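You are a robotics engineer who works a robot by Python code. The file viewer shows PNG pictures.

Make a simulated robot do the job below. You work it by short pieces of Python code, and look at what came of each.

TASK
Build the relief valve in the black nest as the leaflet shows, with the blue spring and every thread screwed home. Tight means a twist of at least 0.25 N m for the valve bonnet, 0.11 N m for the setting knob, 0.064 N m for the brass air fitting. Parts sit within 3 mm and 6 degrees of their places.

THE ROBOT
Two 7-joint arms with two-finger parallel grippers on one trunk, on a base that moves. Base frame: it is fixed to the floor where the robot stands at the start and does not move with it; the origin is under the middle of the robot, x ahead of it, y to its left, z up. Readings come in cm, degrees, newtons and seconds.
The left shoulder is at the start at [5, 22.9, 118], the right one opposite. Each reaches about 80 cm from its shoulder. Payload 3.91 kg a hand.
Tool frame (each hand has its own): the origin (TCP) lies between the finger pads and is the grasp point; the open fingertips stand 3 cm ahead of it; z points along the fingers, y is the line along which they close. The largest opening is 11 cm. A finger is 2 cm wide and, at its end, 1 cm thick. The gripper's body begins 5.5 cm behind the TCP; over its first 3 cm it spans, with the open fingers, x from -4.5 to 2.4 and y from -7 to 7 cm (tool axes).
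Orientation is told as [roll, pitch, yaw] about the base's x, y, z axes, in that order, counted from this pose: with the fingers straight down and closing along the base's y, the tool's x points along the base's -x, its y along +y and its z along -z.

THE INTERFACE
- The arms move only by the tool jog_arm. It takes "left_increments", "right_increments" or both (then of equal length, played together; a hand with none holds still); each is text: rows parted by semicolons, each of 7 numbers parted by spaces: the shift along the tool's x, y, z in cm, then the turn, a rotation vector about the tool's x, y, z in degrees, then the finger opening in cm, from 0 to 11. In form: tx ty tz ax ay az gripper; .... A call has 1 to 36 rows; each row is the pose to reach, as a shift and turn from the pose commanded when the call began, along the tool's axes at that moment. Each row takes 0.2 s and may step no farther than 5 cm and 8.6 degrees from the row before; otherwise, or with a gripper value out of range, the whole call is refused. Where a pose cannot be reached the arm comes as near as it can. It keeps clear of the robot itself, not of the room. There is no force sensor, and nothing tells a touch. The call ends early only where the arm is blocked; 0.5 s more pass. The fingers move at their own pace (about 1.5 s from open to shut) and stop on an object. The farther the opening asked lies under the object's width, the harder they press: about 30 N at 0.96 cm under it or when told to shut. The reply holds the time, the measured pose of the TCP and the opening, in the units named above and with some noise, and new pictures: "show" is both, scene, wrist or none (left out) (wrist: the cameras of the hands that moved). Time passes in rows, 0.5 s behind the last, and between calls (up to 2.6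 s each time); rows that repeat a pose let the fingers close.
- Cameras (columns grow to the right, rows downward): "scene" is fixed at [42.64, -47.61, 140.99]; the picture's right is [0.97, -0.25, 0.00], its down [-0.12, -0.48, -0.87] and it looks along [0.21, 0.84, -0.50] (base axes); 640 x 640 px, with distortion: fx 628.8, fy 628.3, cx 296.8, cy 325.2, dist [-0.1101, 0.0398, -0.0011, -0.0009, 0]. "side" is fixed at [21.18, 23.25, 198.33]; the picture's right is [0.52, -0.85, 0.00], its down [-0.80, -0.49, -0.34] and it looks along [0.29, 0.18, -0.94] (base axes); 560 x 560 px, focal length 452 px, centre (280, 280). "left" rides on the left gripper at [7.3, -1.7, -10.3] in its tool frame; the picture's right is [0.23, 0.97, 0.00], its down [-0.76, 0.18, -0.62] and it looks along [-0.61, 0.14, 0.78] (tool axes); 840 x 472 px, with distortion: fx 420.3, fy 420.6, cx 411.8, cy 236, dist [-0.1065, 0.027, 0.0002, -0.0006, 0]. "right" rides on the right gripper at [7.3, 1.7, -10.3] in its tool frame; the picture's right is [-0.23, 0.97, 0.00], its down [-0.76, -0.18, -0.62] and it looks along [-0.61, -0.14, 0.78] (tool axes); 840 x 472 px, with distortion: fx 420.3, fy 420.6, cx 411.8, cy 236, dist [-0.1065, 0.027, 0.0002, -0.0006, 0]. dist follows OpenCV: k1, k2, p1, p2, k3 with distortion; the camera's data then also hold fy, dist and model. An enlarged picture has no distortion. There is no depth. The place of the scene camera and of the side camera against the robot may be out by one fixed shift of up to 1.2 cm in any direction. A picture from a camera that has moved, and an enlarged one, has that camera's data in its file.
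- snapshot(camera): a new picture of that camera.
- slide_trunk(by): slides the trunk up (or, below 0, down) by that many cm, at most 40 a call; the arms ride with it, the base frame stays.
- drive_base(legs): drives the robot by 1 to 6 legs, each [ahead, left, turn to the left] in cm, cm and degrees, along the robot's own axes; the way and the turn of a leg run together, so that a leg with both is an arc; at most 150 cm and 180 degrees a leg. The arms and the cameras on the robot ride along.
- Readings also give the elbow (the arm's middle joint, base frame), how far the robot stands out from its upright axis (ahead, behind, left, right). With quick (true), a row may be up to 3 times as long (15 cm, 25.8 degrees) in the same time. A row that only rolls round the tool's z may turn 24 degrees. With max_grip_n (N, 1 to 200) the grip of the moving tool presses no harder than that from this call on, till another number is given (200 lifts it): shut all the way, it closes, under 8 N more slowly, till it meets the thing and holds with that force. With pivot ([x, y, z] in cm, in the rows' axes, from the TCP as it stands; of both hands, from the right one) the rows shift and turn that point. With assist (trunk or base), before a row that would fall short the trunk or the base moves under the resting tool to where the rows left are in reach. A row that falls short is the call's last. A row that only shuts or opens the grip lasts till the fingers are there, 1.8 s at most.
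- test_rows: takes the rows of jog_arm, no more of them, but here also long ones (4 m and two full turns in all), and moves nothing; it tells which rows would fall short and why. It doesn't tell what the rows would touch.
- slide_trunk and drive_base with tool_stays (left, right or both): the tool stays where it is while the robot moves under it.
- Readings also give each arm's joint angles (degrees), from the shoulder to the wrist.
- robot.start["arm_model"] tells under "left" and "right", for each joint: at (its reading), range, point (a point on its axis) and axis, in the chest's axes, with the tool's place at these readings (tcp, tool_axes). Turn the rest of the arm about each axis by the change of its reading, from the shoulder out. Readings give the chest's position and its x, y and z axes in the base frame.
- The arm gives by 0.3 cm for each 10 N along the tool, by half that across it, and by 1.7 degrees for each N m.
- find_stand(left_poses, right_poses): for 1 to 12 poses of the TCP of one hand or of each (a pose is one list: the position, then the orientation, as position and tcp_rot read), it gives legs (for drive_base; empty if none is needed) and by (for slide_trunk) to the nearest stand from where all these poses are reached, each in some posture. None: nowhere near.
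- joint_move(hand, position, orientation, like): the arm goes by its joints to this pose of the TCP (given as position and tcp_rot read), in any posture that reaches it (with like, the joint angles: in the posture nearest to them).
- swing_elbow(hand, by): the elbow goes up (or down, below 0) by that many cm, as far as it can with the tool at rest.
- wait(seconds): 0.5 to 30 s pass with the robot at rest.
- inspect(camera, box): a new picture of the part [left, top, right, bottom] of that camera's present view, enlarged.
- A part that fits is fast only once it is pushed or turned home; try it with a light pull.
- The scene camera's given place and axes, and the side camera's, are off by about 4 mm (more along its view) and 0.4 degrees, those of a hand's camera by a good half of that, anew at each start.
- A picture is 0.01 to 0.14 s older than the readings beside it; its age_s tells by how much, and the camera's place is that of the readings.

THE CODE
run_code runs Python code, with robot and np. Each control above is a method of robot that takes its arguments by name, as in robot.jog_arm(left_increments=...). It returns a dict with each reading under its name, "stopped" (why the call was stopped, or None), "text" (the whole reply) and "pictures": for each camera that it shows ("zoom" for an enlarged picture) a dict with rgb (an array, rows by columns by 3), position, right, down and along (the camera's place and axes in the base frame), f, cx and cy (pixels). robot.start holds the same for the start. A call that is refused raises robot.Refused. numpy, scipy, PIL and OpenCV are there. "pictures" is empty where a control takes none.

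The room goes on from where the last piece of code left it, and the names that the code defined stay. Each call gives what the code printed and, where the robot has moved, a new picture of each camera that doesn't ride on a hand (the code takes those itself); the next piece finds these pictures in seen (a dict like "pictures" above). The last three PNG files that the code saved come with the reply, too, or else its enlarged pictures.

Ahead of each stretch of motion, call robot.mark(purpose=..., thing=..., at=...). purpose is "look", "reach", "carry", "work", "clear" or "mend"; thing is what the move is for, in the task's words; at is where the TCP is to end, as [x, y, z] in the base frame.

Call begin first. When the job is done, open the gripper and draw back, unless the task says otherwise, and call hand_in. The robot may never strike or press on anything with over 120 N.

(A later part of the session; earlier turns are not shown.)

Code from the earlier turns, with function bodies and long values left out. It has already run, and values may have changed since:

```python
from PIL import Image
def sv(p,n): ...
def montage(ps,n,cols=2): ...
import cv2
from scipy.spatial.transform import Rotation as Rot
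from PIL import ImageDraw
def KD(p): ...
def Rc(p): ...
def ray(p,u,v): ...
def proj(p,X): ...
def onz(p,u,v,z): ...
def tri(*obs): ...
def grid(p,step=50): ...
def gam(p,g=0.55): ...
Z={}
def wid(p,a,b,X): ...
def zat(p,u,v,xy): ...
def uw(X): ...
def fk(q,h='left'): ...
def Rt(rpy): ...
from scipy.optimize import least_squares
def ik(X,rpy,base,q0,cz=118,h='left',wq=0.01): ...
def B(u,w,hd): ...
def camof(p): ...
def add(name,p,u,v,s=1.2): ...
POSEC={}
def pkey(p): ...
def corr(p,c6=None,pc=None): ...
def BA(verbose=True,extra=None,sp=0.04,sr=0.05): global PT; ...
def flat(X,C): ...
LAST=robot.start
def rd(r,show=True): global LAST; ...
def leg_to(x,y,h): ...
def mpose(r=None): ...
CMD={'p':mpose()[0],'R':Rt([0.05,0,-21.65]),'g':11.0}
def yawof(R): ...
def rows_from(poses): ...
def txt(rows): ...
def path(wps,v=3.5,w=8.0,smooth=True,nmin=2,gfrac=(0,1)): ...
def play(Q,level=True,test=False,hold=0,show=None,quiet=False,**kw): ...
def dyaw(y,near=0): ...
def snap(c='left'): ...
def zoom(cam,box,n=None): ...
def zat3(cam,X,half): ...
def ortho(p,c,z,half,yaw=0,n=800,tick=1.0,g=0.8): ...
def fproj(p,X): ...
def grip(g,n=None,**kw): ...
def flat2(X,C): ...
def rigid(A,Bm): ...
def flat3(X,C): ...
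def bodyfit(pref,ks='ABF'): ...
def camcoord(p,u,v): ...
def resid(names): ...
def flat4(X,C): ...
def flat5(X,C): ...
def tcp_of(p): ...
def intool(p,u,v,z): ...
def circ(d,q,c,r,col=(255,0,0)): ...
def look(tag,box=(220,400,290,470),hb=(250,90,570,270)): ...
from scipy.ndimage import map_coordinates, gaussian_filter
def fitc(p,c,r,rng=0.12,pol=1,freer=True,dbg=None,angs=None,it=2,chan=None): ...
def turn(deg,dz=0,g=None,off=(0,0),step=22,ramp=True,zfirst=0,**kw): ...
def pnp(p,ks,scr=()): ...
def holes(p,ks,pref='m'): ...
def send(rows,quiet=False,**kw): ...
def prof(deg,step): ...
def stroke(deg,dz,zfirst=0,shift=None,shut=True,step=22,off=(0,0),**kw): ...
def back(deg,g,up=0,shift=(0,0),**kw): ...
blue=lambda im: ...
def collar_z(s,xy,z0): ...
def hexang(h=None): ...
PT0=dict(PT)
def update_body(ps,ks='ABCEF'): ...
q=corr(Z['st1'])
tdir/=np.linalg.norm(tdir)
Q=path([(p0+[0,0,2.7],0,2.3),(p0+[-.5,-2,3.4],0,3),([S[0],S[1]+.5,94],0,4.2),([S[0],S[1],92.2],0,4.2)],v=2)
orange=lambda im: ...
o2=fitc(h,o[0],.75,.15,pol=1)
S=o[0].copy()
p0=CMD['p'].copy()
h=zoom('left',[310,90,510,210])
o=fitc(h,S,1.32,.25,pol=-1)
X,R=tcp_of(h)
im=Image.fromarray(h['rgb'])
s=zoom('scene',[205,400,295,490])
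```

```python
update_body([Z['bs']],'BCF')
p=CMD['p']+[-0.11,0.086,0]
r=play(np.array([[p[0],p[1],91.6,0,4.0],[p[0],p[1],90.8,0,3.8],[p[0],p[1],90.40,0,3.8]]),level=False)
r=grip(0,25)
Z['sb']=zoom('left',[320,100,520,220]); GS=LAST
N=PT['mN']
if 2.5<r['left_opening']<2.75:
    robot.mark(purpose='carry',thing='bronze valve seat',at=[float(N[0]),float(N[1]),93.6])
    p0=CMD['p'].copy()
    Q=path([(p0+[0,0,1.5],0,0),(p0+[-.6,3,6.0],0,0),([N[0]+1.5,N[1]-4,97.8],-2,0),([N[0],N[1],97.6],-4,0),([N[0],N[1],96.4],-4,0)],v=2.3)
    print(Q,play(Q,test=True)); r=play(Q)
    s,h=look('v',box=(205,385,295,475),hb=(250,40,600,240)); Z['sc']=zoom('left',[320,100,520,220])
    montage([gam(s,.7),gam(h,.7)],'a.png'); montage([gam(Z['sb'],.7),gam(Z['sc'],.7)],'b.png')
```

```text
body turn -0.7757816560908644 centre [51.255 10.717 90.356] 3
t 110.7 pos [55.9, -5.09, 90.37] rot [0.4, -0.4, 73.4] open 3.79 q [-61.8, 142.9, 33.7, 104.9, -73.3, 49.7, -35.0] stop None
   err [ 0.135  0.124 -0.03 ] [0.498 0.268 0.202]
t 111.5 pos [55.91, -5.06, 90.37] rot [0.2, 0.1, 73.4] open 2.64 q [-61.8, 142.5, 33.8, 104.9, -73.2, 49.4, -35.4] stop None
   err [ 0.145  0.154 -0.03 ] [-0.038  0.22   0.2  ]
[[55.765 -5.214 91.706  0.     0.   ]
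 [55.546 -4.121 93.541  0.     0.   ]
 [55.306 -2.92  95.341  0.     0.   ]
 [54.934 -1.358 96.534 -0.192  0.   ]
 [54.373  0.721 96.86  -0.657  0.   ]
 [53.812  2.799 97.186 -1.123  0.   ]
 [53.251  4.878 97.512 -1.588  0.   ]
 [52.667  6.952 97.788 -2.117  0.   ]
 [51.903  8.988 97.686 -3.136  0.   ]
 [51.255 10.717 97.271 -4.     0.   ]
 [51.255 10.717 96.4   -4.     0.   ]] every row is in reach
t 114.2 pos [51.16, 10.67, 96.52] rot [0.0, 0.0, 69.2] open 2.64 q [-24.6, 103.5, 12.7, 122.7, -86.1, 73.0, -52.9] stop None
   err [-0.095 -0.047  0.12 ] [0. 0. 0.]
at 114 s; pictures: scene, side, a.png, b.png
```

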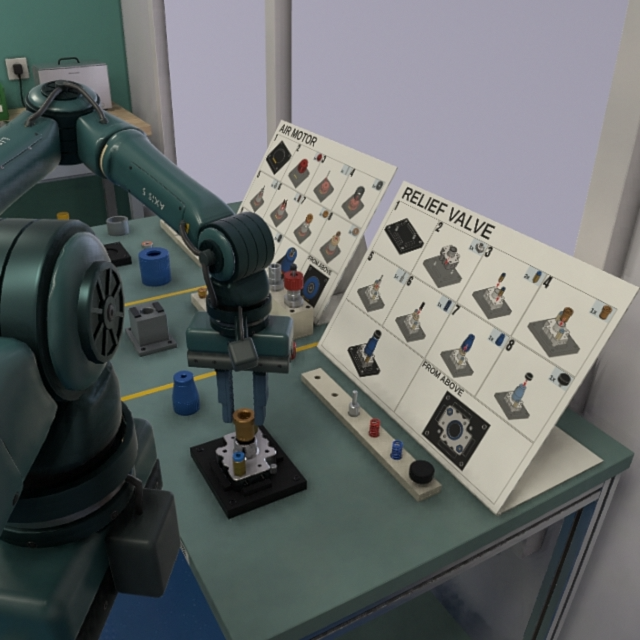

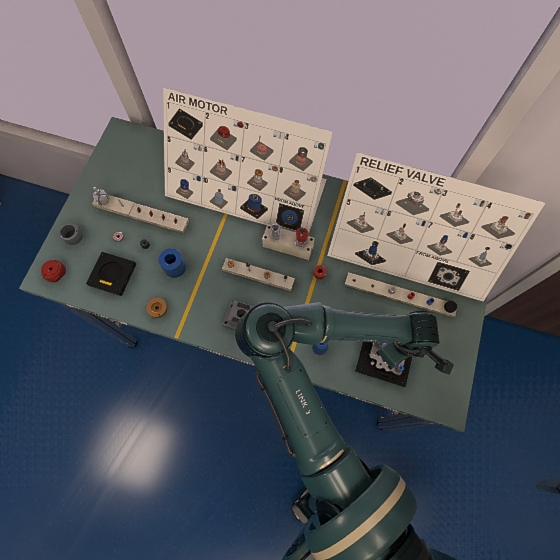

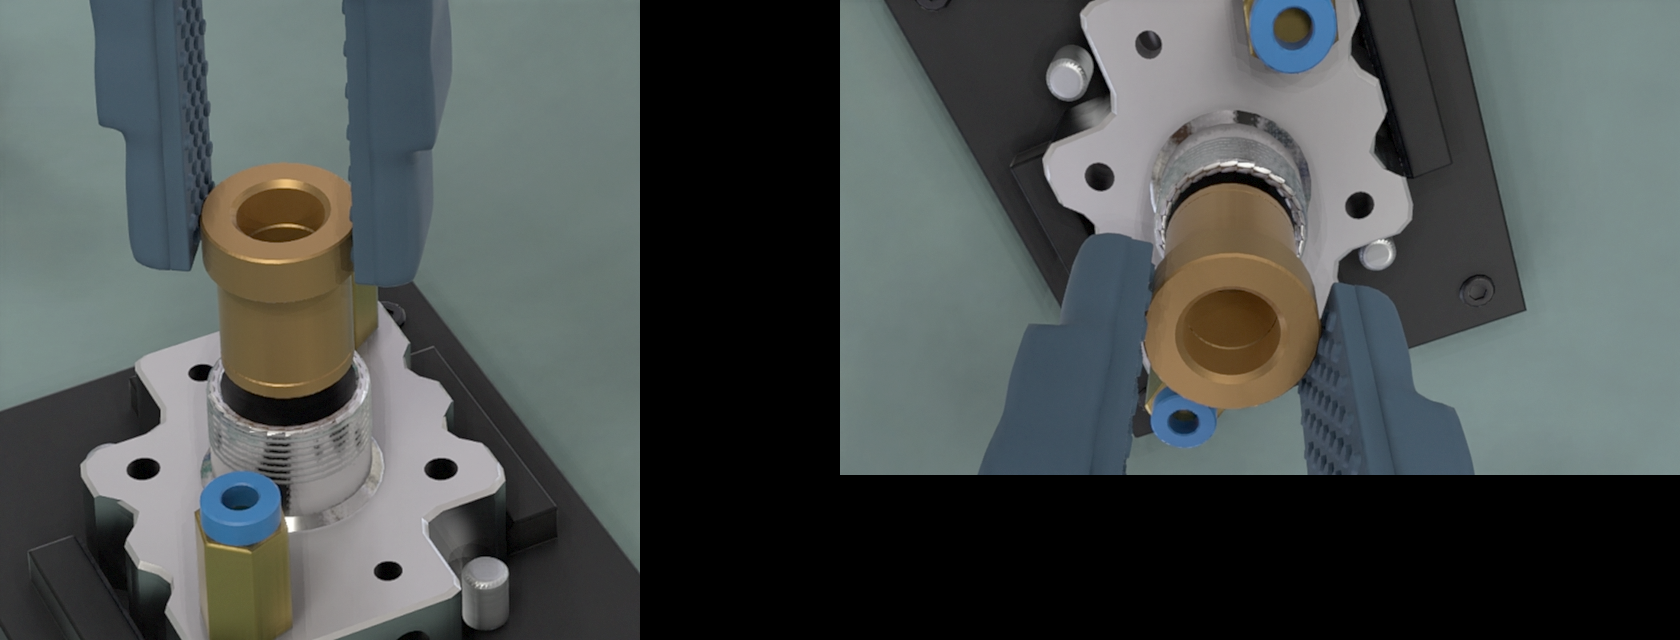

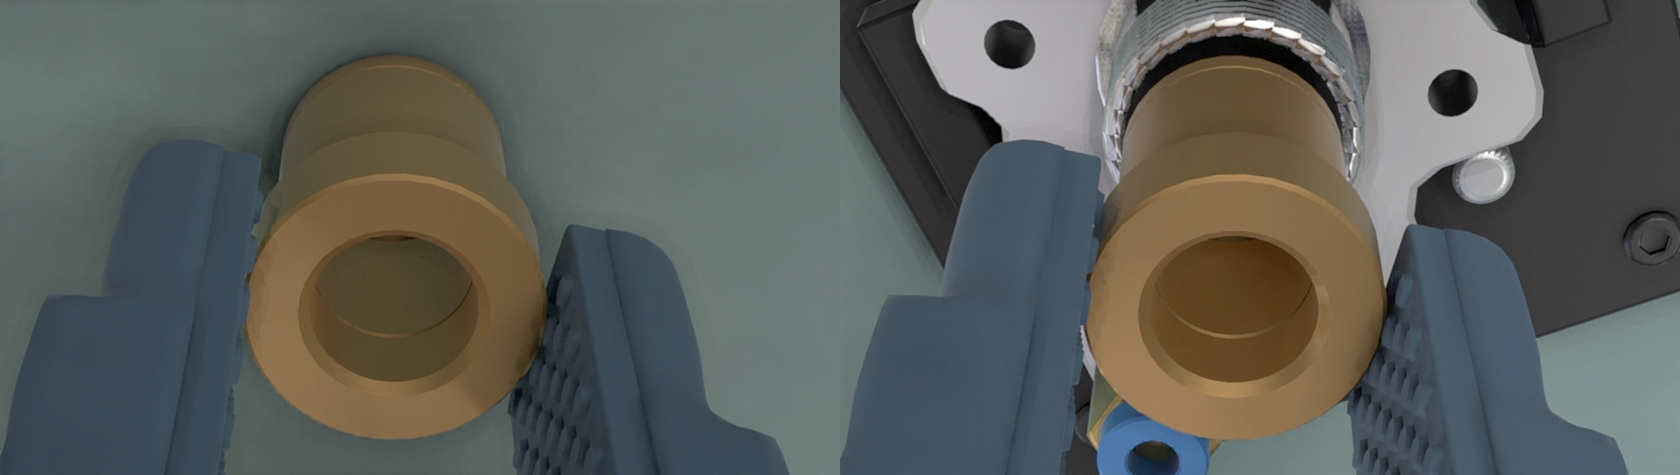

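```python
def register(p,ks):
    """fit the hand picture's pose to the body's holes; all pictures of this stop share it"""
    POSEC.pop(pkey(p),None); H=holes(p,ks)
    def f(x):
        q=corr(p,pc=x); return np.concatenate([(fproj(q,PT['m'+k][None])[0]-o[2])/.5 for k,o in H.items()]+[x[:3]/.08,x[3:]/.15])
    s=least_squares(f,np.zeros(6)); POSEC[pkey(p)]=s.x; print('reg',list(H),s.x,np.abs(s.fun[:-6]).max().round(2)); return tcp_of(p)
s,h=Z['vs'],Z['vh']; update_body([s],'BCE'); X,R=register(h,'BCE'); print(X,yawof(R),CMD['p'])
c0=[X[0],X[1],X[2]-2.3]
oh=fitc(Z['sc'],c0,1.31,.2,pol=0); os_=fitc(s,oh[0],1.31,.2,pol=-1,angs=np.r_[40:300:3]); print(oh,os_)
P,e=tri((corr(Z['sc']),*oh[2]),(corr(s),*os_[2])); print('seat top',P,e,R.T@(P-X),'neck',PT['mN'])
im=Image.fromarray(gam(s,.7)); d=ImageDraw.Draw(im); q=corr(s)
for dz,r_ in((0,1.31),(-.8,1.35),(-2.9,1.145)): circ(d,q,P+[0,0,dz],r_)
circ(d,q,PT['mN'],1.175,(0,255,0)); im2=Image.fromarray(gam(Z['sc'],.7)); d=ImageDraw.Draw(im2); q=corr(Z['sc'])
for dz,r_ in((0,1.31),(-2.9,1.145)): circ(d,q,P+[0,0,dz],r_)
circ(d,q,PT['mN'],1.175,(0,255,0)); montage([np.array(im.crop((130,130,450,450)).resize((800,800),Image.BICUBIC)),np.array(im2)],'a.png')
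```

```text
body turn -0.8328753578971381 centre [51.262 10.707 90.356] 3
reg ['B', 'C', 'E'] [-0.026 -0.027 -0.056 -0.065 -0.04   0.015] 0.3
[51.254 10.666 96.463] [ 0.051  0.102 69.246] [51.255 10.717 96.4  ]
(array([51.261, 10.613, 94.163]), np.float64(1.352484850297593), array([393.25 , 314.321]), np.float64(0.5)) (array([51.237, 10.549, 94.163]), np.float64(1.3172794690574874), array([279.65 , 213.777]), np.float64(0.41379310344827586))
seat top [51.262 10.672 94.065] [0.006 0.006] [-0.012 -0.007  2.398] neck [51.262 10.707 90.356]
at 114 s; pictures: a.png
```

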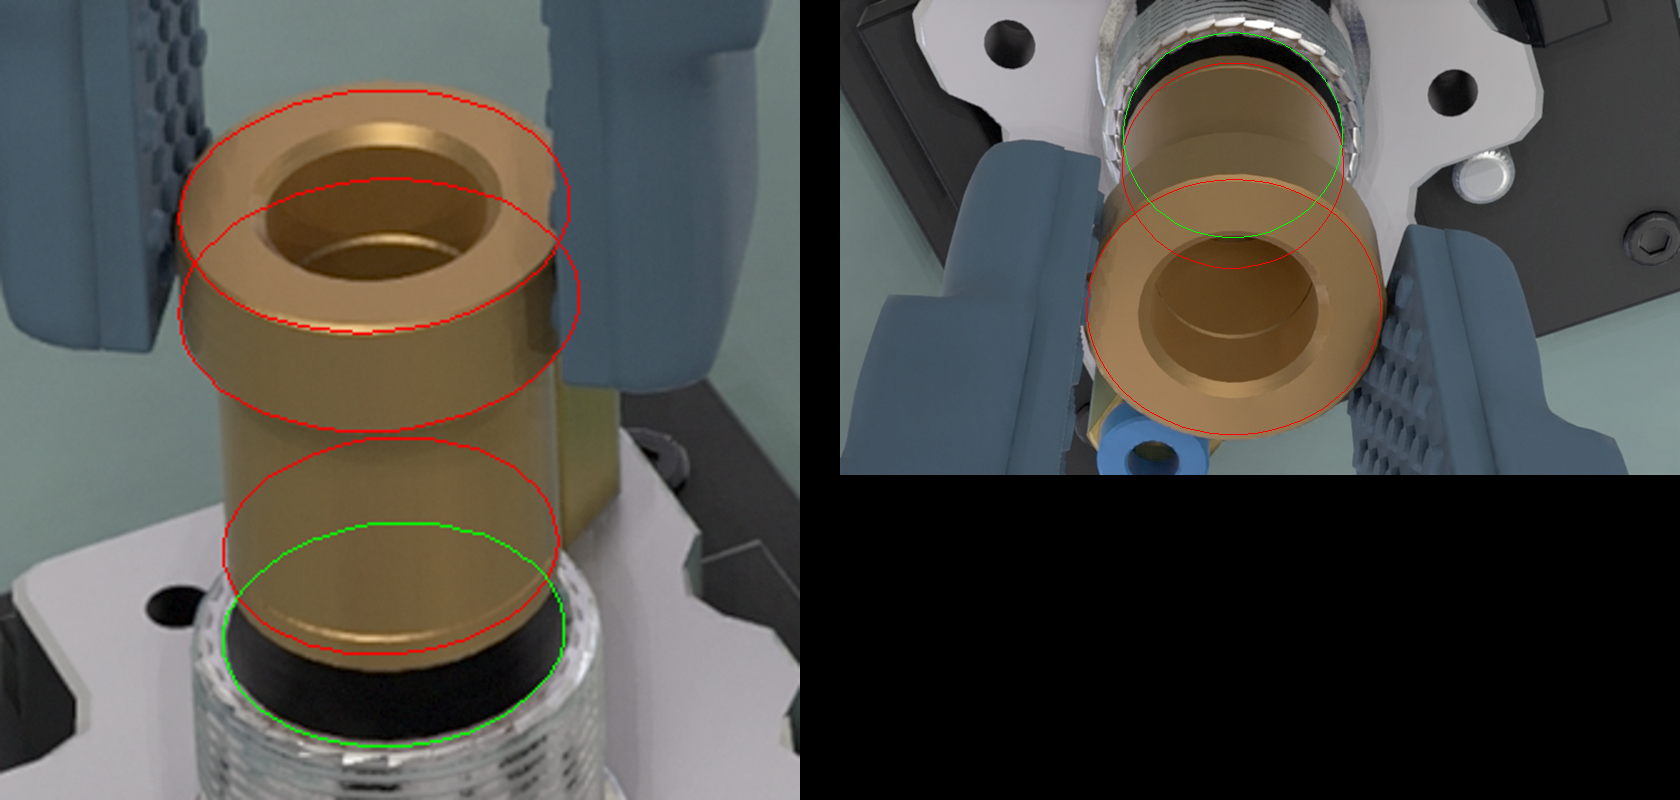

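```python
p=CMD['p']+[0,0.035,0]
def ztrack(tag,ks='BCE',box=(205,385,295,475)):
    s,h=look(tag,box=box,hb=(250,40,600,240)); update_body([s],ks); X,R=register(h,ks); print('  tcp',X,'cmd',CMD['p'],'diff',X-CMD['p']); return s,h,X,R
r=play(np.array([[p[0],p[1],z,0,0] for z in (96.0,95.7,95.45,95.25)]),level=False)
s,h,X,R=ztrack('w')
if X[2]-CMD['p'][2]<0.18:
    r=play(np.array([[p[0],p[1],z,0,0] for z in (94.9,94.4,93.9,93.6,93.45)]),level=False)
    s,h,X,R=ztrack('w')
Z['sd']=zoom('left',[320,100,520,220]); montage([gam(s,.7),gam(Z['sd'],.7)],'a.png')
```

```text
t 115.2 pos [51.32, 10.84, 95.31] rot [0.0, 0.1, 69.2] open 2.64 q [-27.2, 104.1, 12.6, 122.4, -87.2, 70.5, -52.5] stop None
   err [0.065 0.088 0.06 ] [-0.093  0.036  0.   ]
body turn -0.769322632784846 centre [51.262 10.705 90.356] 3
reg ['B', 'C', 'E'] [ 0.002 -0.029 -0.003 -0.033 -0.008  0.012] 0.19
  tcp [51.265 10.72  95.207] cmd [51.255 10.752 95.25 ] diff [ 0.011 -0.032 -0.043]
t 116.4 pos [51.37, 10.79, 93.57] rot [0.2, 0.1, 69.4] open 2.64 q [-31.5, 105.6, 13.0, 121.6, -88.2, 66.8, -52.1] stop None
   err [0.115 0.038 0.12 ] [-0.023  0.222  0.2  ]
body turn -0.7743819591621073 centre [51.264 10.704 90.356] 3
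reg ['B', 'C', 'E'] [ 0.006 -0.1    0.    -0.086 -0.003 -0.015] 0.41
  tcp [51.299 10.749 93.57 ] cmd [51.255 10.752 93.45 ] diff [ 0.044 -0.003  0.12 ]
at 116 s; pictures: scene, side, a.png
```

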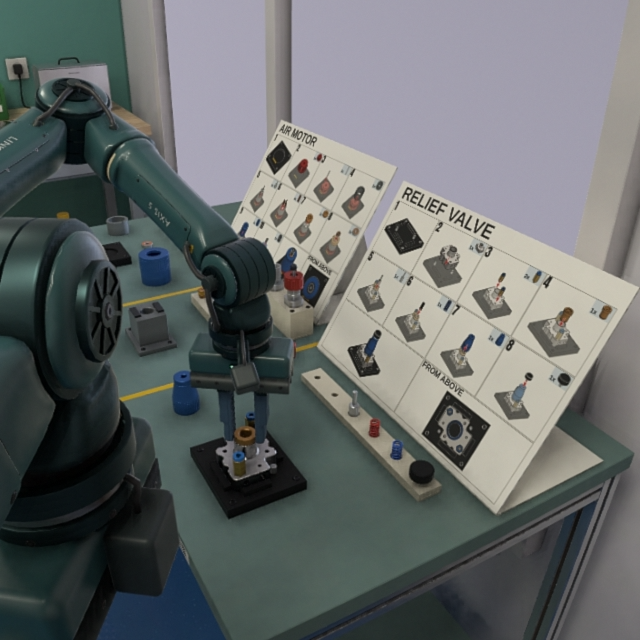

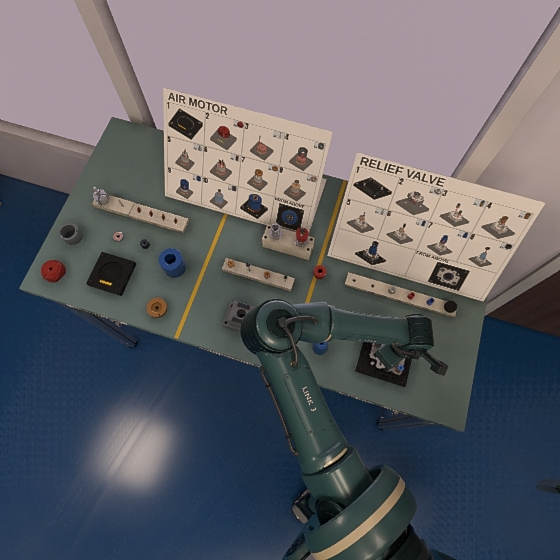

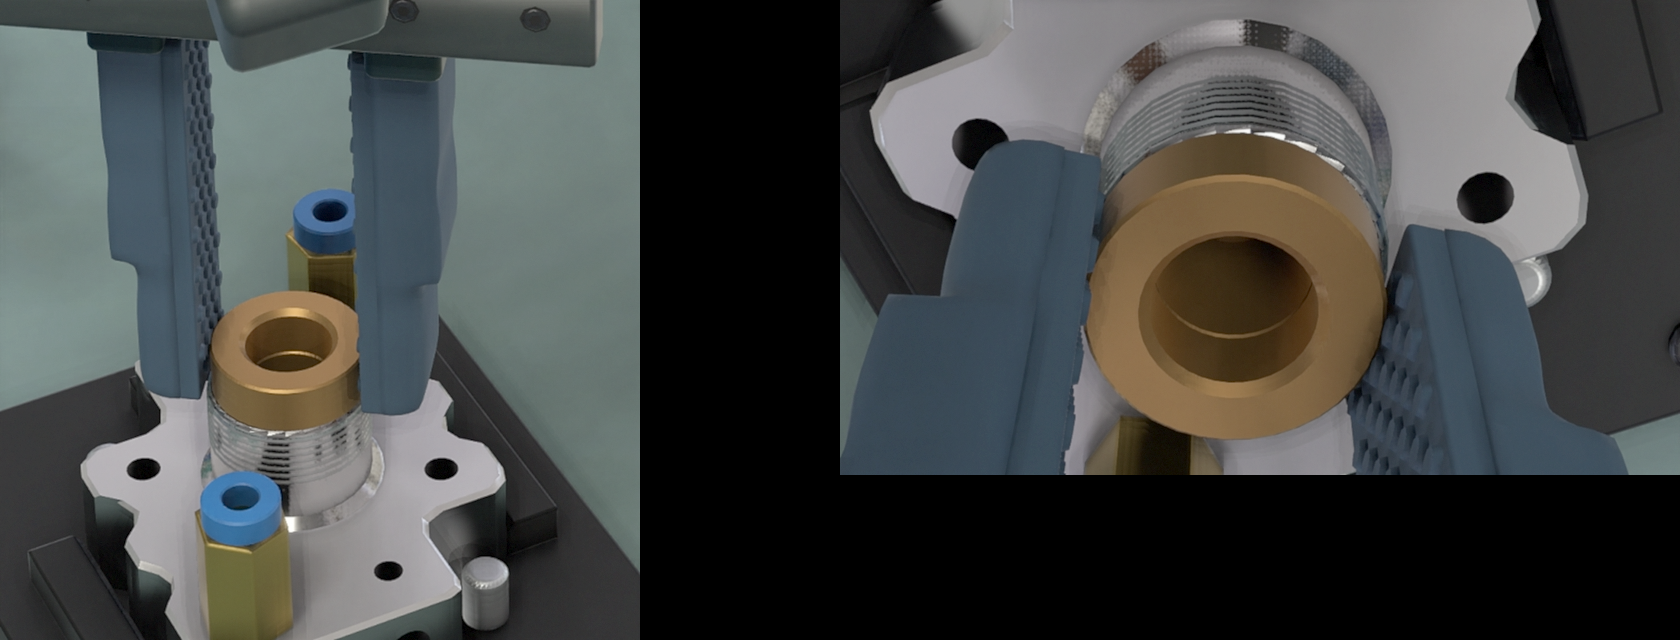

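```python
def shift_between(a,b,box):
    x0,y0,x1,y1=box; A=cv2.cvtColor(a['rgb'],cv2.COLOR_RGB2GRAY).astype(np.float32); B_=cv2.cvtColor(b['rgb'],cv2.COLOR_RGB2GRAY).astype(np.float32)
    m=30; res=cv2.matchTemplate(B_[y0-m:y1+m,x0-m:x1+m],A[y0:y1,x0:x1],cv2.TM_CCOEFF_NORMED); j,i=np.unravel_index(res.argmax(),res.shape)
    def sub(a,b,c): return 0.5*(a-c)/(a-2*b+c)
    return i-m+sub(*res[j,i-1:i+2]),j-m+sub(*res[j-1:j+2,i]),res.max()
s0=Z['ws']; robot.mark(purpose='work',thing='bronze valve seat',at=[51.26,10.75,93.5])
p=CMD['p']; r=play(np.array([[p[0],p[1],z,0,0] for z in (93.25,93.05)]),level=False)
s,h,X,R=ztrack('x'); print(shift_between(s0,s,(225,300,345,400)),shift_between(s0,s,(140,200,200,400)))
montage([gam(s,.7),gam(zoom('scene',[230,420,262,452]),.7)],'a.png')
```

```text
t 117.1 pos [51.36, 10.78, 93.56] rot [0.1, 0.0, 69.3] open 2.64 q [-31.6, 105.6, 13.0, 121.7, -88.5, 66.6, -52.0] stop None
   err [0.105 0.028 0.51 ] [0.035 0.094 0.1  ]
body turn -0.7623528030485414 centre [51.264 10.704 90.356] 3
reg ['B', 'C', 'E'] [ 0.021 -0.036  0.073  0.002 -0.01  -0.01 ] 0.52
  tcp [51.281 10.741 93.56 ] cmd [51.255 10.752 93.05 ] diff [ 0.026 -0.012  0.51 ]
(np.float64(0.02679390087723732), np.float64(0.055970631539821625), np.float32(0.9981253)) (np.float64(0.26515933871269226), np.float64(0.649016261100769), np.float32(0.9622026))
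at 117 s; pictures: scene, side, a.png
```

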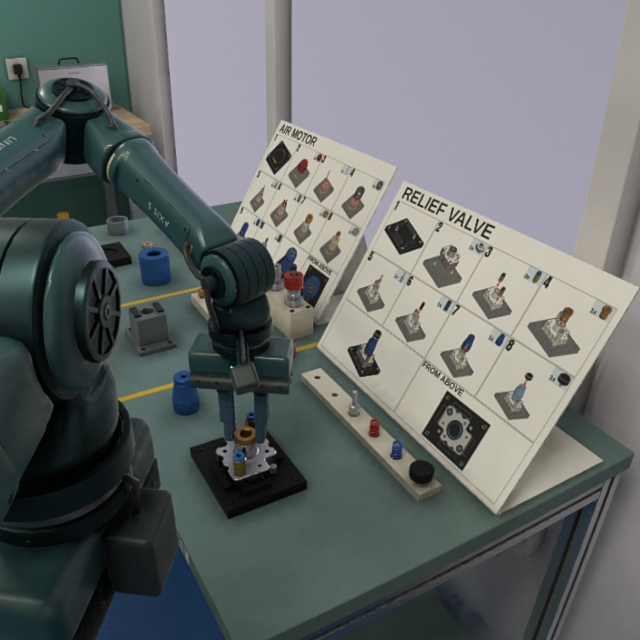

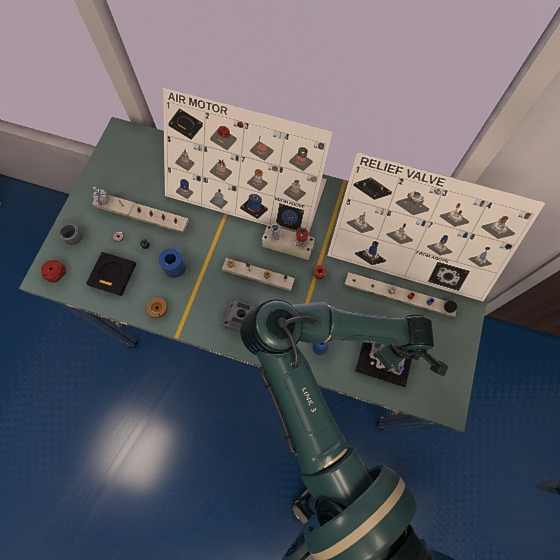

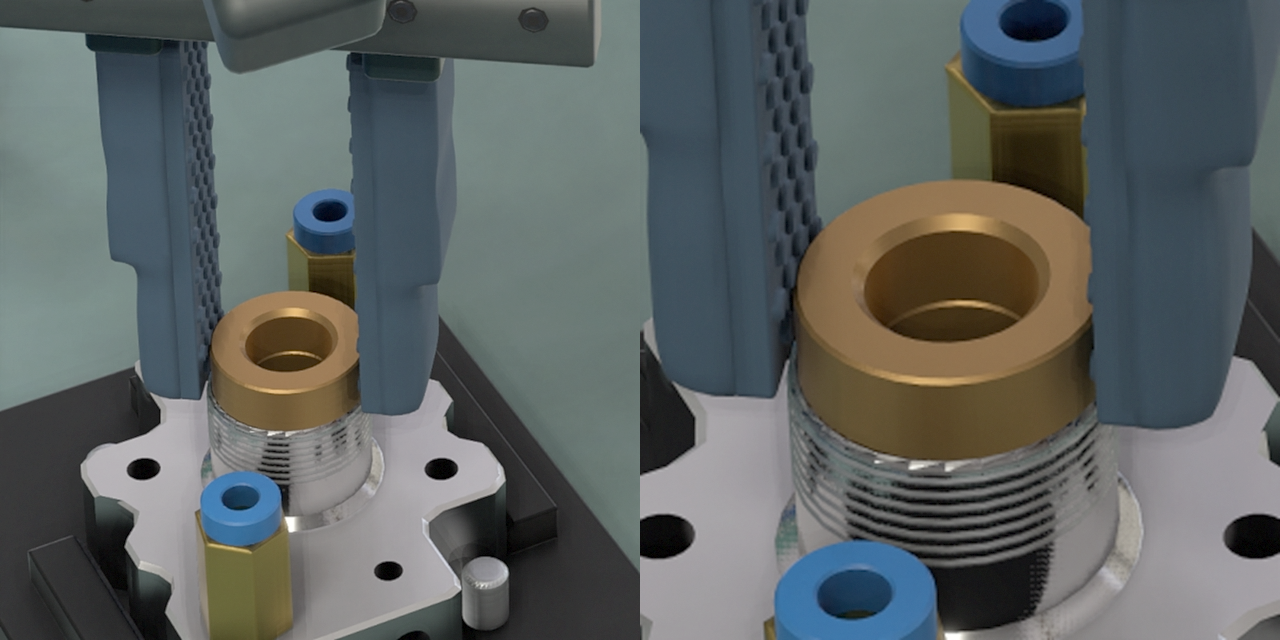

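```python
robot.mark(purpose='clear',thing='bronze valve seat',at=[51.3,10.8,96])
r=send([[0,0,-.45,0,0,0,0],[0,0,-.45,0,0,0,3.4]],max_grip_n=200)
f=PT['pop']; robot.mark(purpose='reach',thing='poppet',at=[float(f[0]),float(f[1]),91.8])
p0=CMD['p'].copy()
Q=path([(p0+[0,0,1.8],0,3.4),(p0+[2,.4,3],0,3.2),([f[0]-2,f[1]-.8,95.8],0,2.2),([f[0],f[1],94.0],0,2.0)],v=2.4)
print(play(Q,test=True)); r=play(Q)
h=zoom('left',[330,100,490,200]); Z['pa']=h; s=zoom('scene',[325,365,385,425]); Z['ps']=s
X,R=tcp_of(h); print(X)
im=Image.fromarray(gam(h,.8)); d=ImageDraw.Draw(im); circ(d,corr(h),f,.3); circ(d,corr(h),f-[0,0,2.35],.71); montage([gam(s,.7),np.array(im)],'a.png')
Z['bs']=zoom('scene',[205,400,295,490]); Z['bd']=zoom('side',[355,325,417,387]); montage([gam(Z['bs'],.7),gam(Z['bd'],.7)],'b.png')
```

```text
t 117.8 pos [51.37, 10.77, 93.56] rot [0.1, 0.0, 69.3] open 3.4 q [-31.2, 105.5, 12.8, 121.9, -88.7, 66.8, -51.8] stop None
   err [0.115 0.018 0.06 ] [0.035 0.094 0.1  ]
every row is in reach
t 120.4 pos [67.86, 17.41, 94.18] rot [0.3, -0.1, 69.4] open 2.0 q [-56.6, 121.3, 27.2, 76.8, -63.4, 63.6, -87.1] stop None
   err [ 0.199 -0.03   0.18 ] [0.2   0.245 0.201]
[67.844 17.389 94.109]
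at 120 s; pictures: scene, side, a.png, b.png
```

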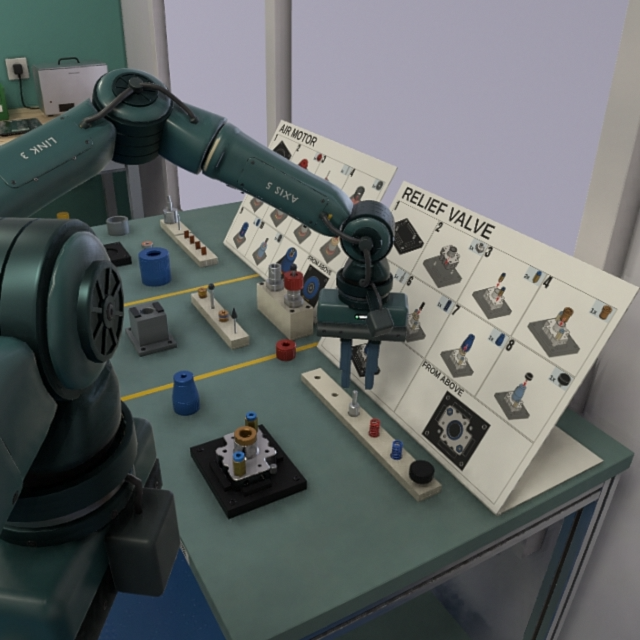

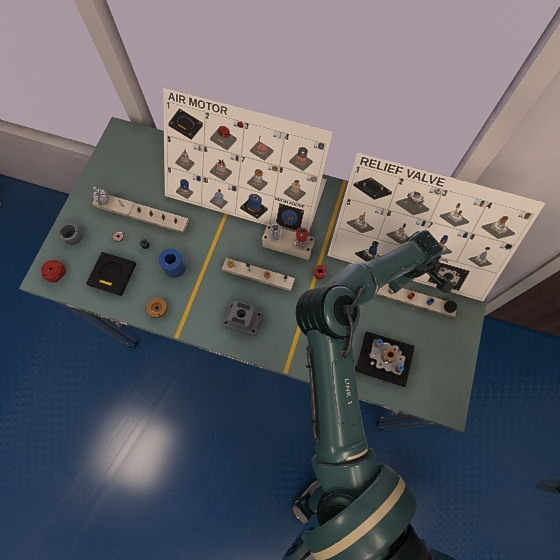

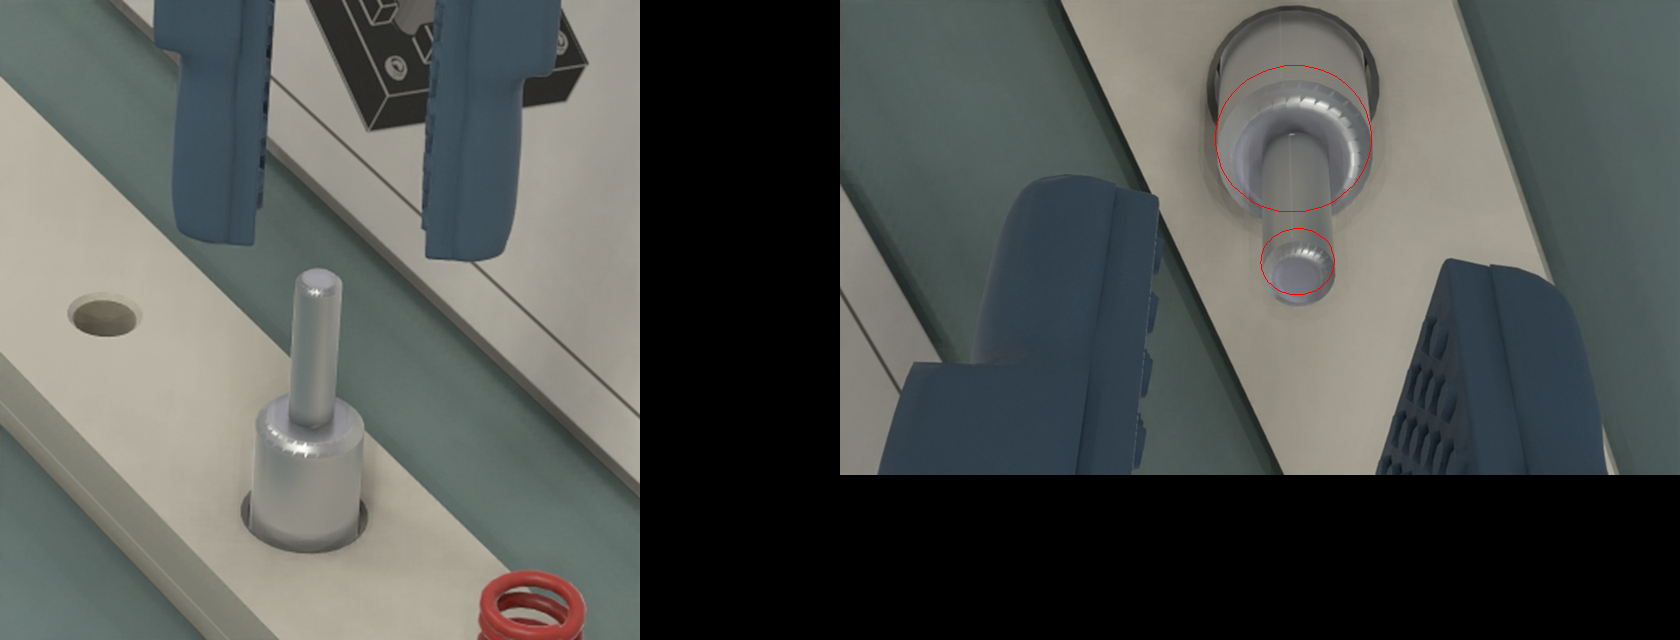

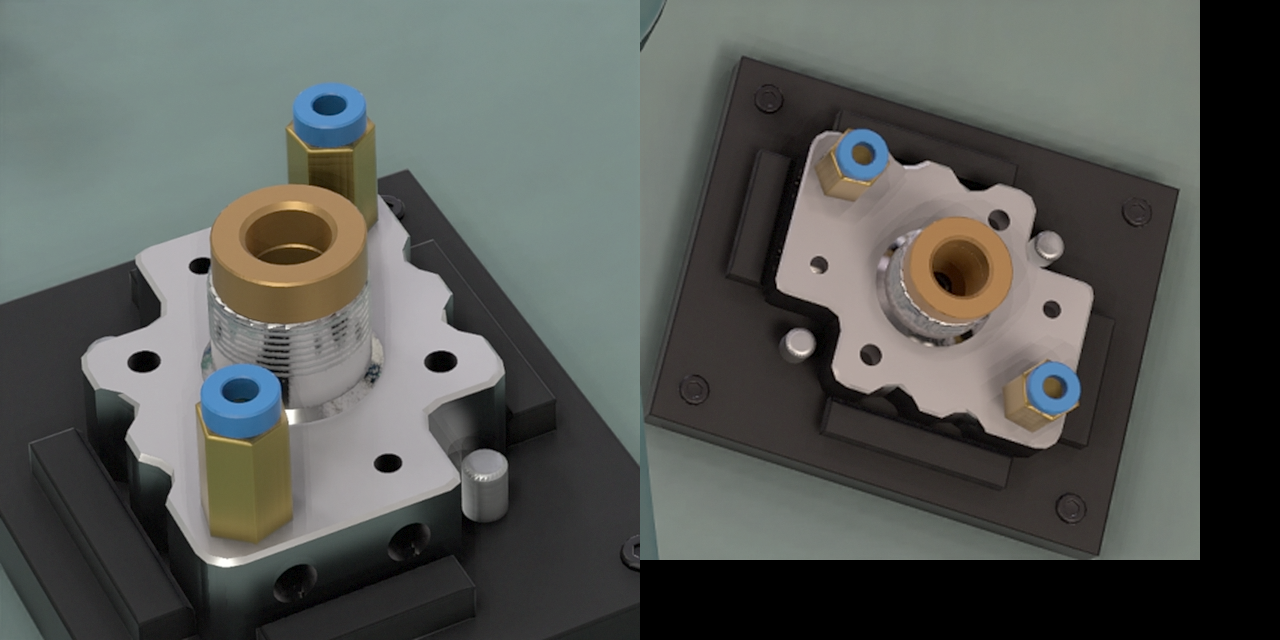

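```python
update_body([Z['bs'],Z['bd']],'BCE')
print(tri((corr(Z['ps']),318,276),(corr(Z['pa']),457.5,274)))
P=onz(corr(Z['pa']),457.5,274,89.92); d=P-X; print(d)
p=CMD['p']+[d[0],d[1],0]
r=play(np.array([[p[0],p[1],93.3,0,1.9],[p[0],p[1],92.3,0,1.7],[p[0],p[1],91.7,0,1.7]]),level=False)
r=grip(0,15)
Z['pb']=zoom('left',[350,110,470,200]); GP=LAST; Z['pbs']=zoom('scene',[325,365,385,425])
N=PT['mN']
if 0.4<r['left_opening']<0.7:
    robot.mark(purpose='carry',thing='poppet',at=[float(N[0]),float(N[1]),95])
    p0=CMD['p'].copy()
    Q=path([(p0+[0,0,2.2],0,0),(p0+[-2,-1,5.5],0,0),([N[0]+3,N[1]+.5,99.6],0,0),([N[0]+.05,N[1],99.4],0,0),([N[0]+.05,N[1],98.7],0,0)],v=2.2)
    print(Q,play(Q,test=True)); r=play(Q)
    s,h,X,R=ztrack('y',box=(205,375,295,475)); Z['pc']=zoom('left',[350,110,470,200]); Z['pcs']=zoom('scene',[220,385,280,450])
    montage([gam(Z['pcs'],.7),gam(h,.7)],'a.png'); montage([gam(Z['pb'],.7),gam(Z['pc'],.7)],'b.png')
```

```text
body turn -0.7833327893583224 centre [51.274 10.714 90.356] 6
(array([67.687, 17.551, 89.875]), array([0.013, 0.013]))
[-0.171  0.146 -4.189]
t 121.5 pos [67.62, 17.57, 91.82] rot [0.2, -0.1, 69.4] open 1.72 q [-59.7, 122.1, 25.7, 76.4, -62.2, 59.4, -87.7] stop None
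   err [ 0.13  -0.016  0.12 ] [0.164 0.152 0.2  ]
t 122.6 pos [67.62, 17.58, 91.8] rot [0.3, 0.1, 69.4] open 0.47 q [-59.7, 122.1, 25.7, 76.4, -62.2, 59.4, -87.7] stop None
   err [ 0.13  -0.006  0.1  ] [0.012 0.316 0.2  ]
[[67.49  17.586 92.93   0.     0.   ]
 [66.948 17.315 94.794  0.     0.   ]
 [65.92  16.801 96.491  0.     0.   ]
 [64.433 16.08  97.426  0.     0.   ]
 [62.617 15.21  97.815  0.     0.   ]
 [60.802 14.341 98.203  0.     0.   ]
 [58.987 13.471 98.592  0.     0.   ]
 [57.171 12.602 98.98   0.     0.   ]
 [55.356 11.732 99.369  0.     0.   ]
 [53.459 11.076 99.545  0.     0.   ]
 [51.442 10.734 99.408  0.     0.   ]
 [51.324 10.714 98.7    0.     0.   ]] every row is in reach
t 125.4 pos [51.42, 10.65, 98.79] rot [0.1, 0.0, 69.3] open 0.47 q [-16.9, 110.4, 5.4, 122.6, -79.5, 69.5, -54.7] stop None
   err [ 0.096 -0.064  0.09 ] [0.035 0.094 0.1  ]
body turn -0.774622972759164 centre [51.267 10.707 90.356] 3
reg ['B', 'C', 'E'] [-0.017  0.047 -0.049  0.024 -0.048  0.035] 0.33
  tcp [51.391 10.661 98.817] cmd [51.324 10.714 98.7  ] diff [ 0.067 -0.053  0.117]
at 125 s; pictures: scene, side, a.png, b.png
```

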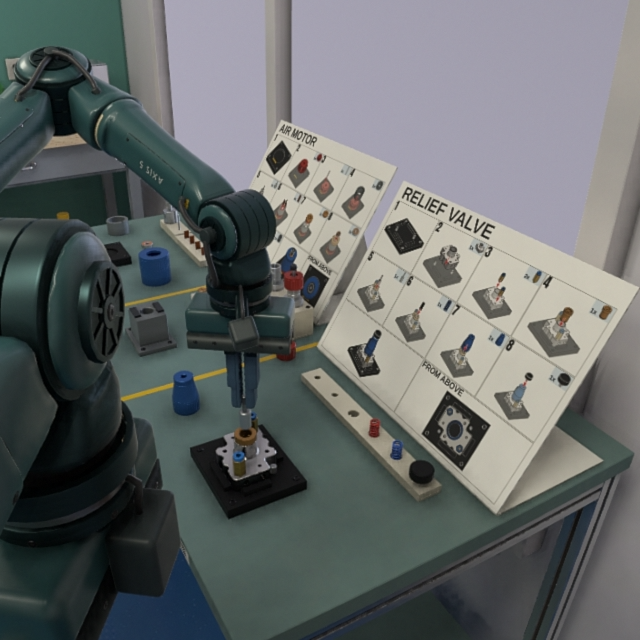

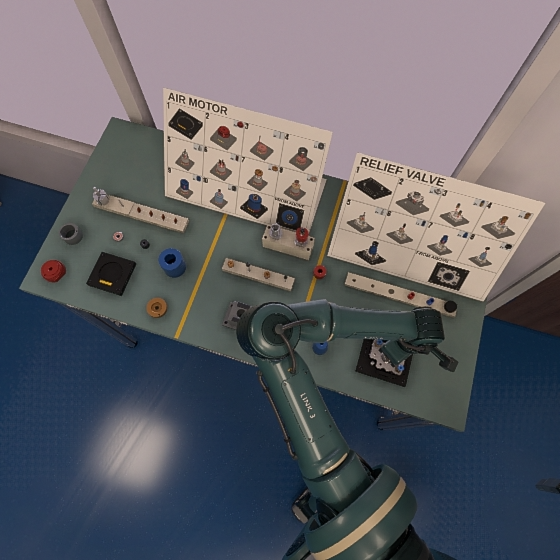

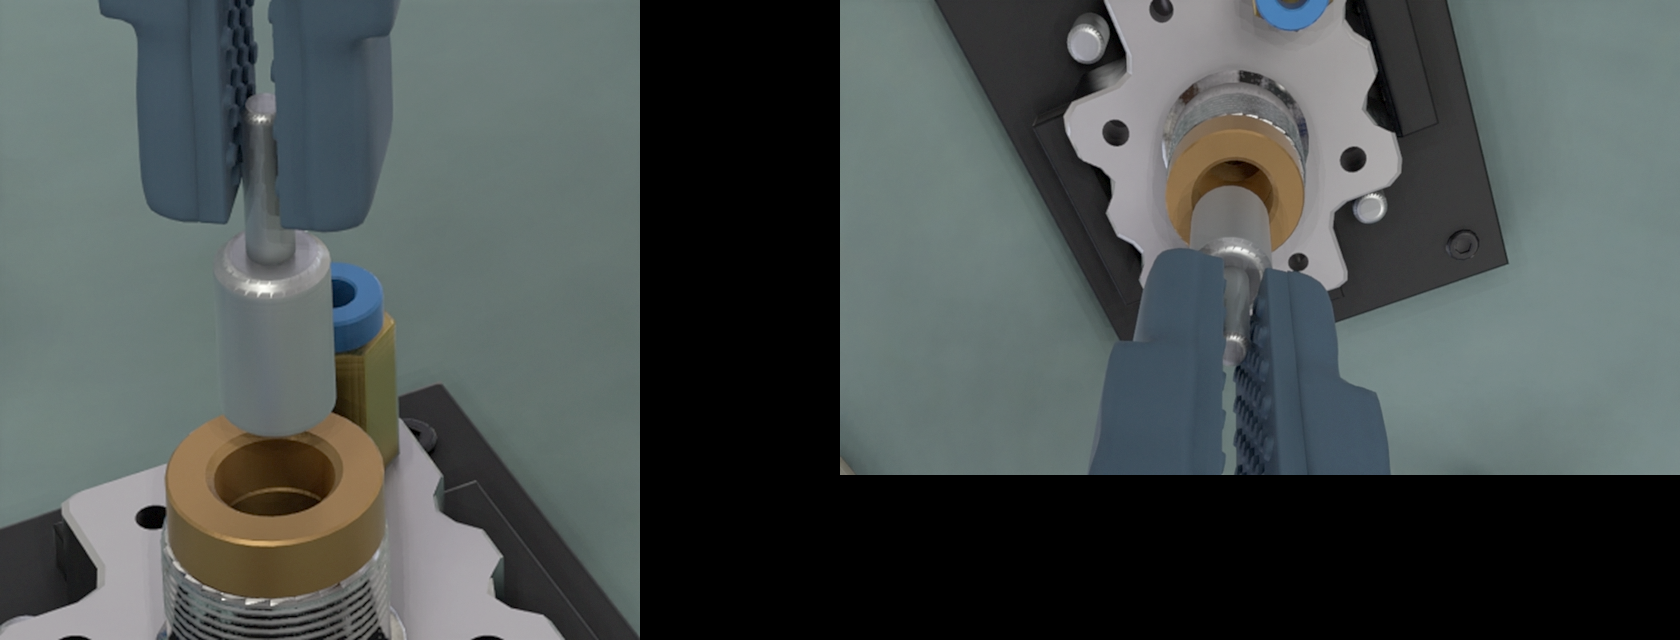

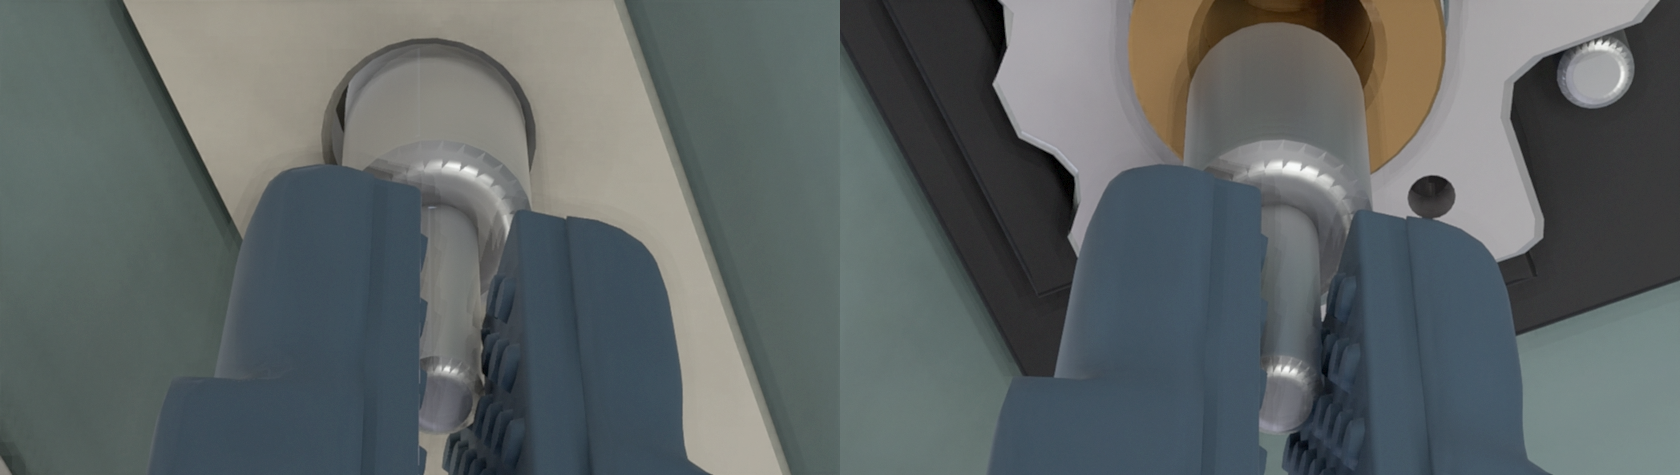

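```python
qs,qh=corr(Z['pcs']),corr(Z['pc'])
top,e=tri((qs,262,104),(qh,444,400)); print('top',top,e,R.T@(top-X))
def edgepts(p,guess,n_dir,rng=8):
    G=gaussian_filter(p['rgb'].astype(float),(0.7,0.7,0)); out=[]
    for g,nv in zip(guess,n_dir):
        t=np.linspace(-rng,rng,65); uv=g+t[:,None]*nv; v=np.stack([map_coordinates(G[...,c],[uv[:,1],uv[:,0]],order=1) for c in range(3)],1)
        out.append(uv[np.linalg.norm(np.gradient(v,axis=0),axis=1).argmax()])
    return np.array(out)
def arc(p,c,r,a0,a1,n=25,rng=8):
    q=corr(p); t=np.radians(np.linspace(a0,a1,n)); D_=np.c_[np.cos(t),np.sin(t),0*t]; g=fproj(q,c+r*D_); nv=fproj(q,c+(r+.01)*D_)-g; nv/=np.linalg.norm(nv,axis=1)[:,None]
    return edgepts(p,g,nv,rng)
def fit3(sets,c,r,free=False):
    def f(x):
        out=[]
        for p,E in sets:
            q=corr(p); P=np.array([onz(q,u,v,x[2]) for u,v in E]); out.append(np.linalg.norm(P[:,:2]-x[:2],axis=1)-x[3])
        return np.r_[np.concatenate(out),(x[3]-r)*(0.1 if free else 10)]
    s=least_squares(f,np.r_[c,r],loss='soft_l1',f_scale=.01); return s.x,np.abs(s.fun).mean()
c=np.array([top[0],top[1],top[2]-4.6])
for it in range(2):
    sets=[(Z['pcs'],arc(Z['pcs'],c,.70,262-70,262+70,rng=10)),(Z['pc'],arc(Z['pc'],c,.70,240-65,240+65,rng=12))]
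    x,e=fit3(sets,c,.70); c=x[:3]; print(x,e)
o=fitc(Z['pcs'],[*PT['mN'][:2],91.16],1.31,.1,pol=-1); print('seat',o)
ims=[]
for p,E in sets:
    im=Image.fromarray(gam(p,.7)); d=ImageDraw.Draw(im); circ(d,corr(p),c,.7); circ(d,corr(p),[*PT['mN'][:2],91.16],.85,(0,255,0))
    for u,v in E: d.ellipse([u-1,v-1,u+1,v+1],fill=(255,255,0))
    ims.append(np.array(im))
montage(ims,'a.png')
```

```text
top [51.354 10.62  96.971] [0. 0.] [0.054 0.013 1.845]
[51.378 10.613 92.503  0.7  ] 0.007328475696723288
[51.378 10.612 92.505  0.7  ] 0.007317033399862945
seat (array([51.33 , 10.838, 91.16 ]), np.float64(1.3497553797259694), array([274.643, 474.116]), np.float64(0.6666666666666666))
at 125 s; pictures: a.png
```

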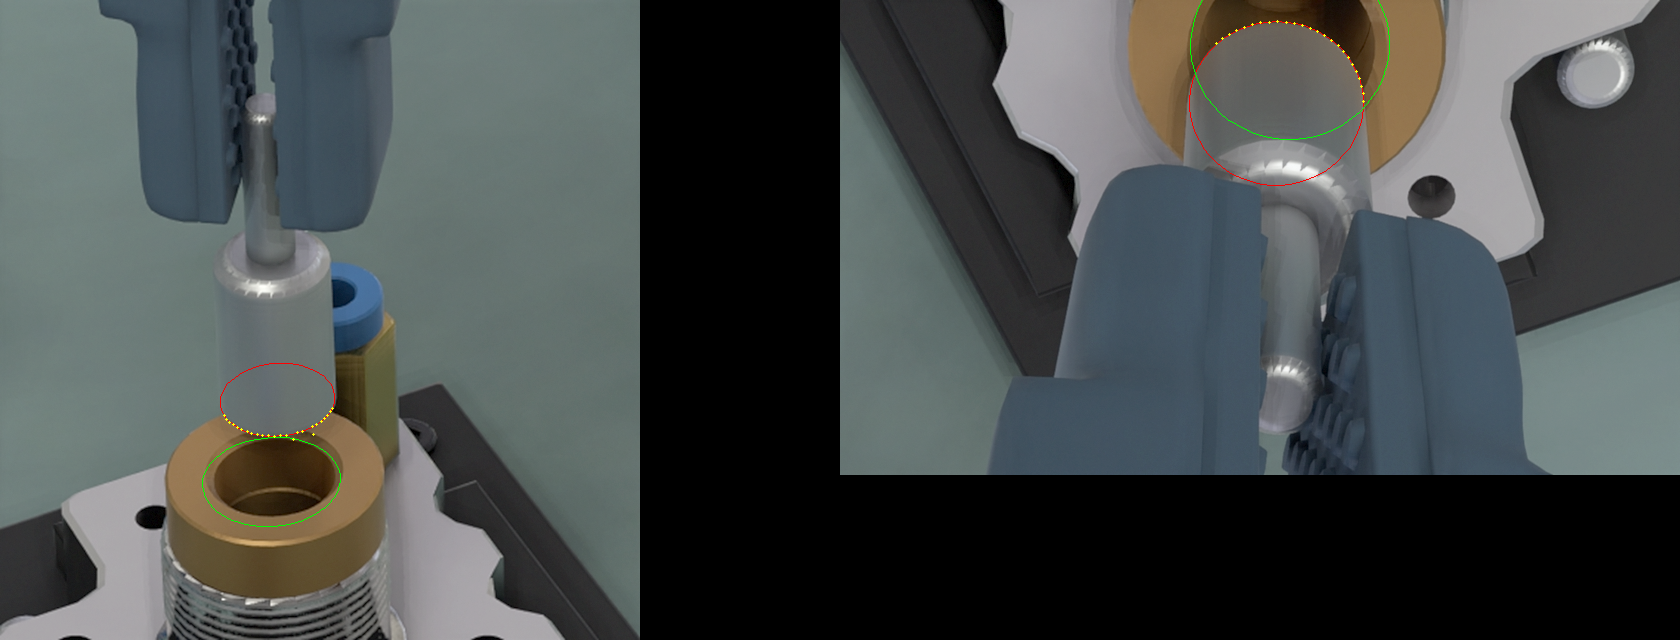

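```python
p=CMD['p']+[-0.08,0.105,0]
r=play(np.array([[p[0],p[1],z,0,0] for z in (98.3,97.7,97.3,96.95)]),level=False)
s,h,X,R=ztrack('z',box=(205,375,295,475))
if X[2]-CMD['p'][2]<0.22:
    r=play(np.array([[p[0],p[1],z,0,0] for z in (96.6,96.0,95.5,95.2)]),level=False)
    s,h,X,R=ztrack('z',box=(205,375,295,475))
Z['pd']=zoom('left',[350,110,470,200]); montage([gam(zoom('scene',[220,395,280,460]),.7),gam(Z['pd'],.7)],'a.png')
```

```text
t 126.5 pos [51.2, 10.88, 97.04] rot [0.1, 0.1, 69.3] open 0.47 q [-20.2, 110.1, 5.3, 122.6, -81.9, 66.8, -53.9] stop None
   err [-0.044  0.061  0.09 ] [-0.058  0.129  0.1  ]
body turn -0.800480402266659 centre [51.267 10.71  90.356] 3
reg ['B', 'C', 'E'] [-0.055  0.003 -0.055 -0.037 -0.072 -0.004] 0.24
  tcp [51.307 10.767 96.994] cmd [51.244 10.819 96.95 ] diff [ 0.062 -0.053  0.044]
t 127.8 pos [51.42, 10.77, 95.34] rot [0.1, 0.1, 69.3] open 0.47 q [-24.5, 110.4, 6.2, 122.1, -83.7, 64.0, -53.2] stop None
   err [ 0.176 -0.049  0.14 ] [-0.058  0.129  0.1  ]
body turn -0.8072602726819067 centre [51.267 10.711 90.356] 3
reg ['B', 'C', 'E'] [0.035 0.022 0.061 0.053 0.005 0.036] 0.32
  tcp [51.334 10.78  95.245] cmd [51.244 10.819 95.2  ] diff [ 0.09  -0.04   0.045]
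at 128 s; pictures: scene, side, a.png
```

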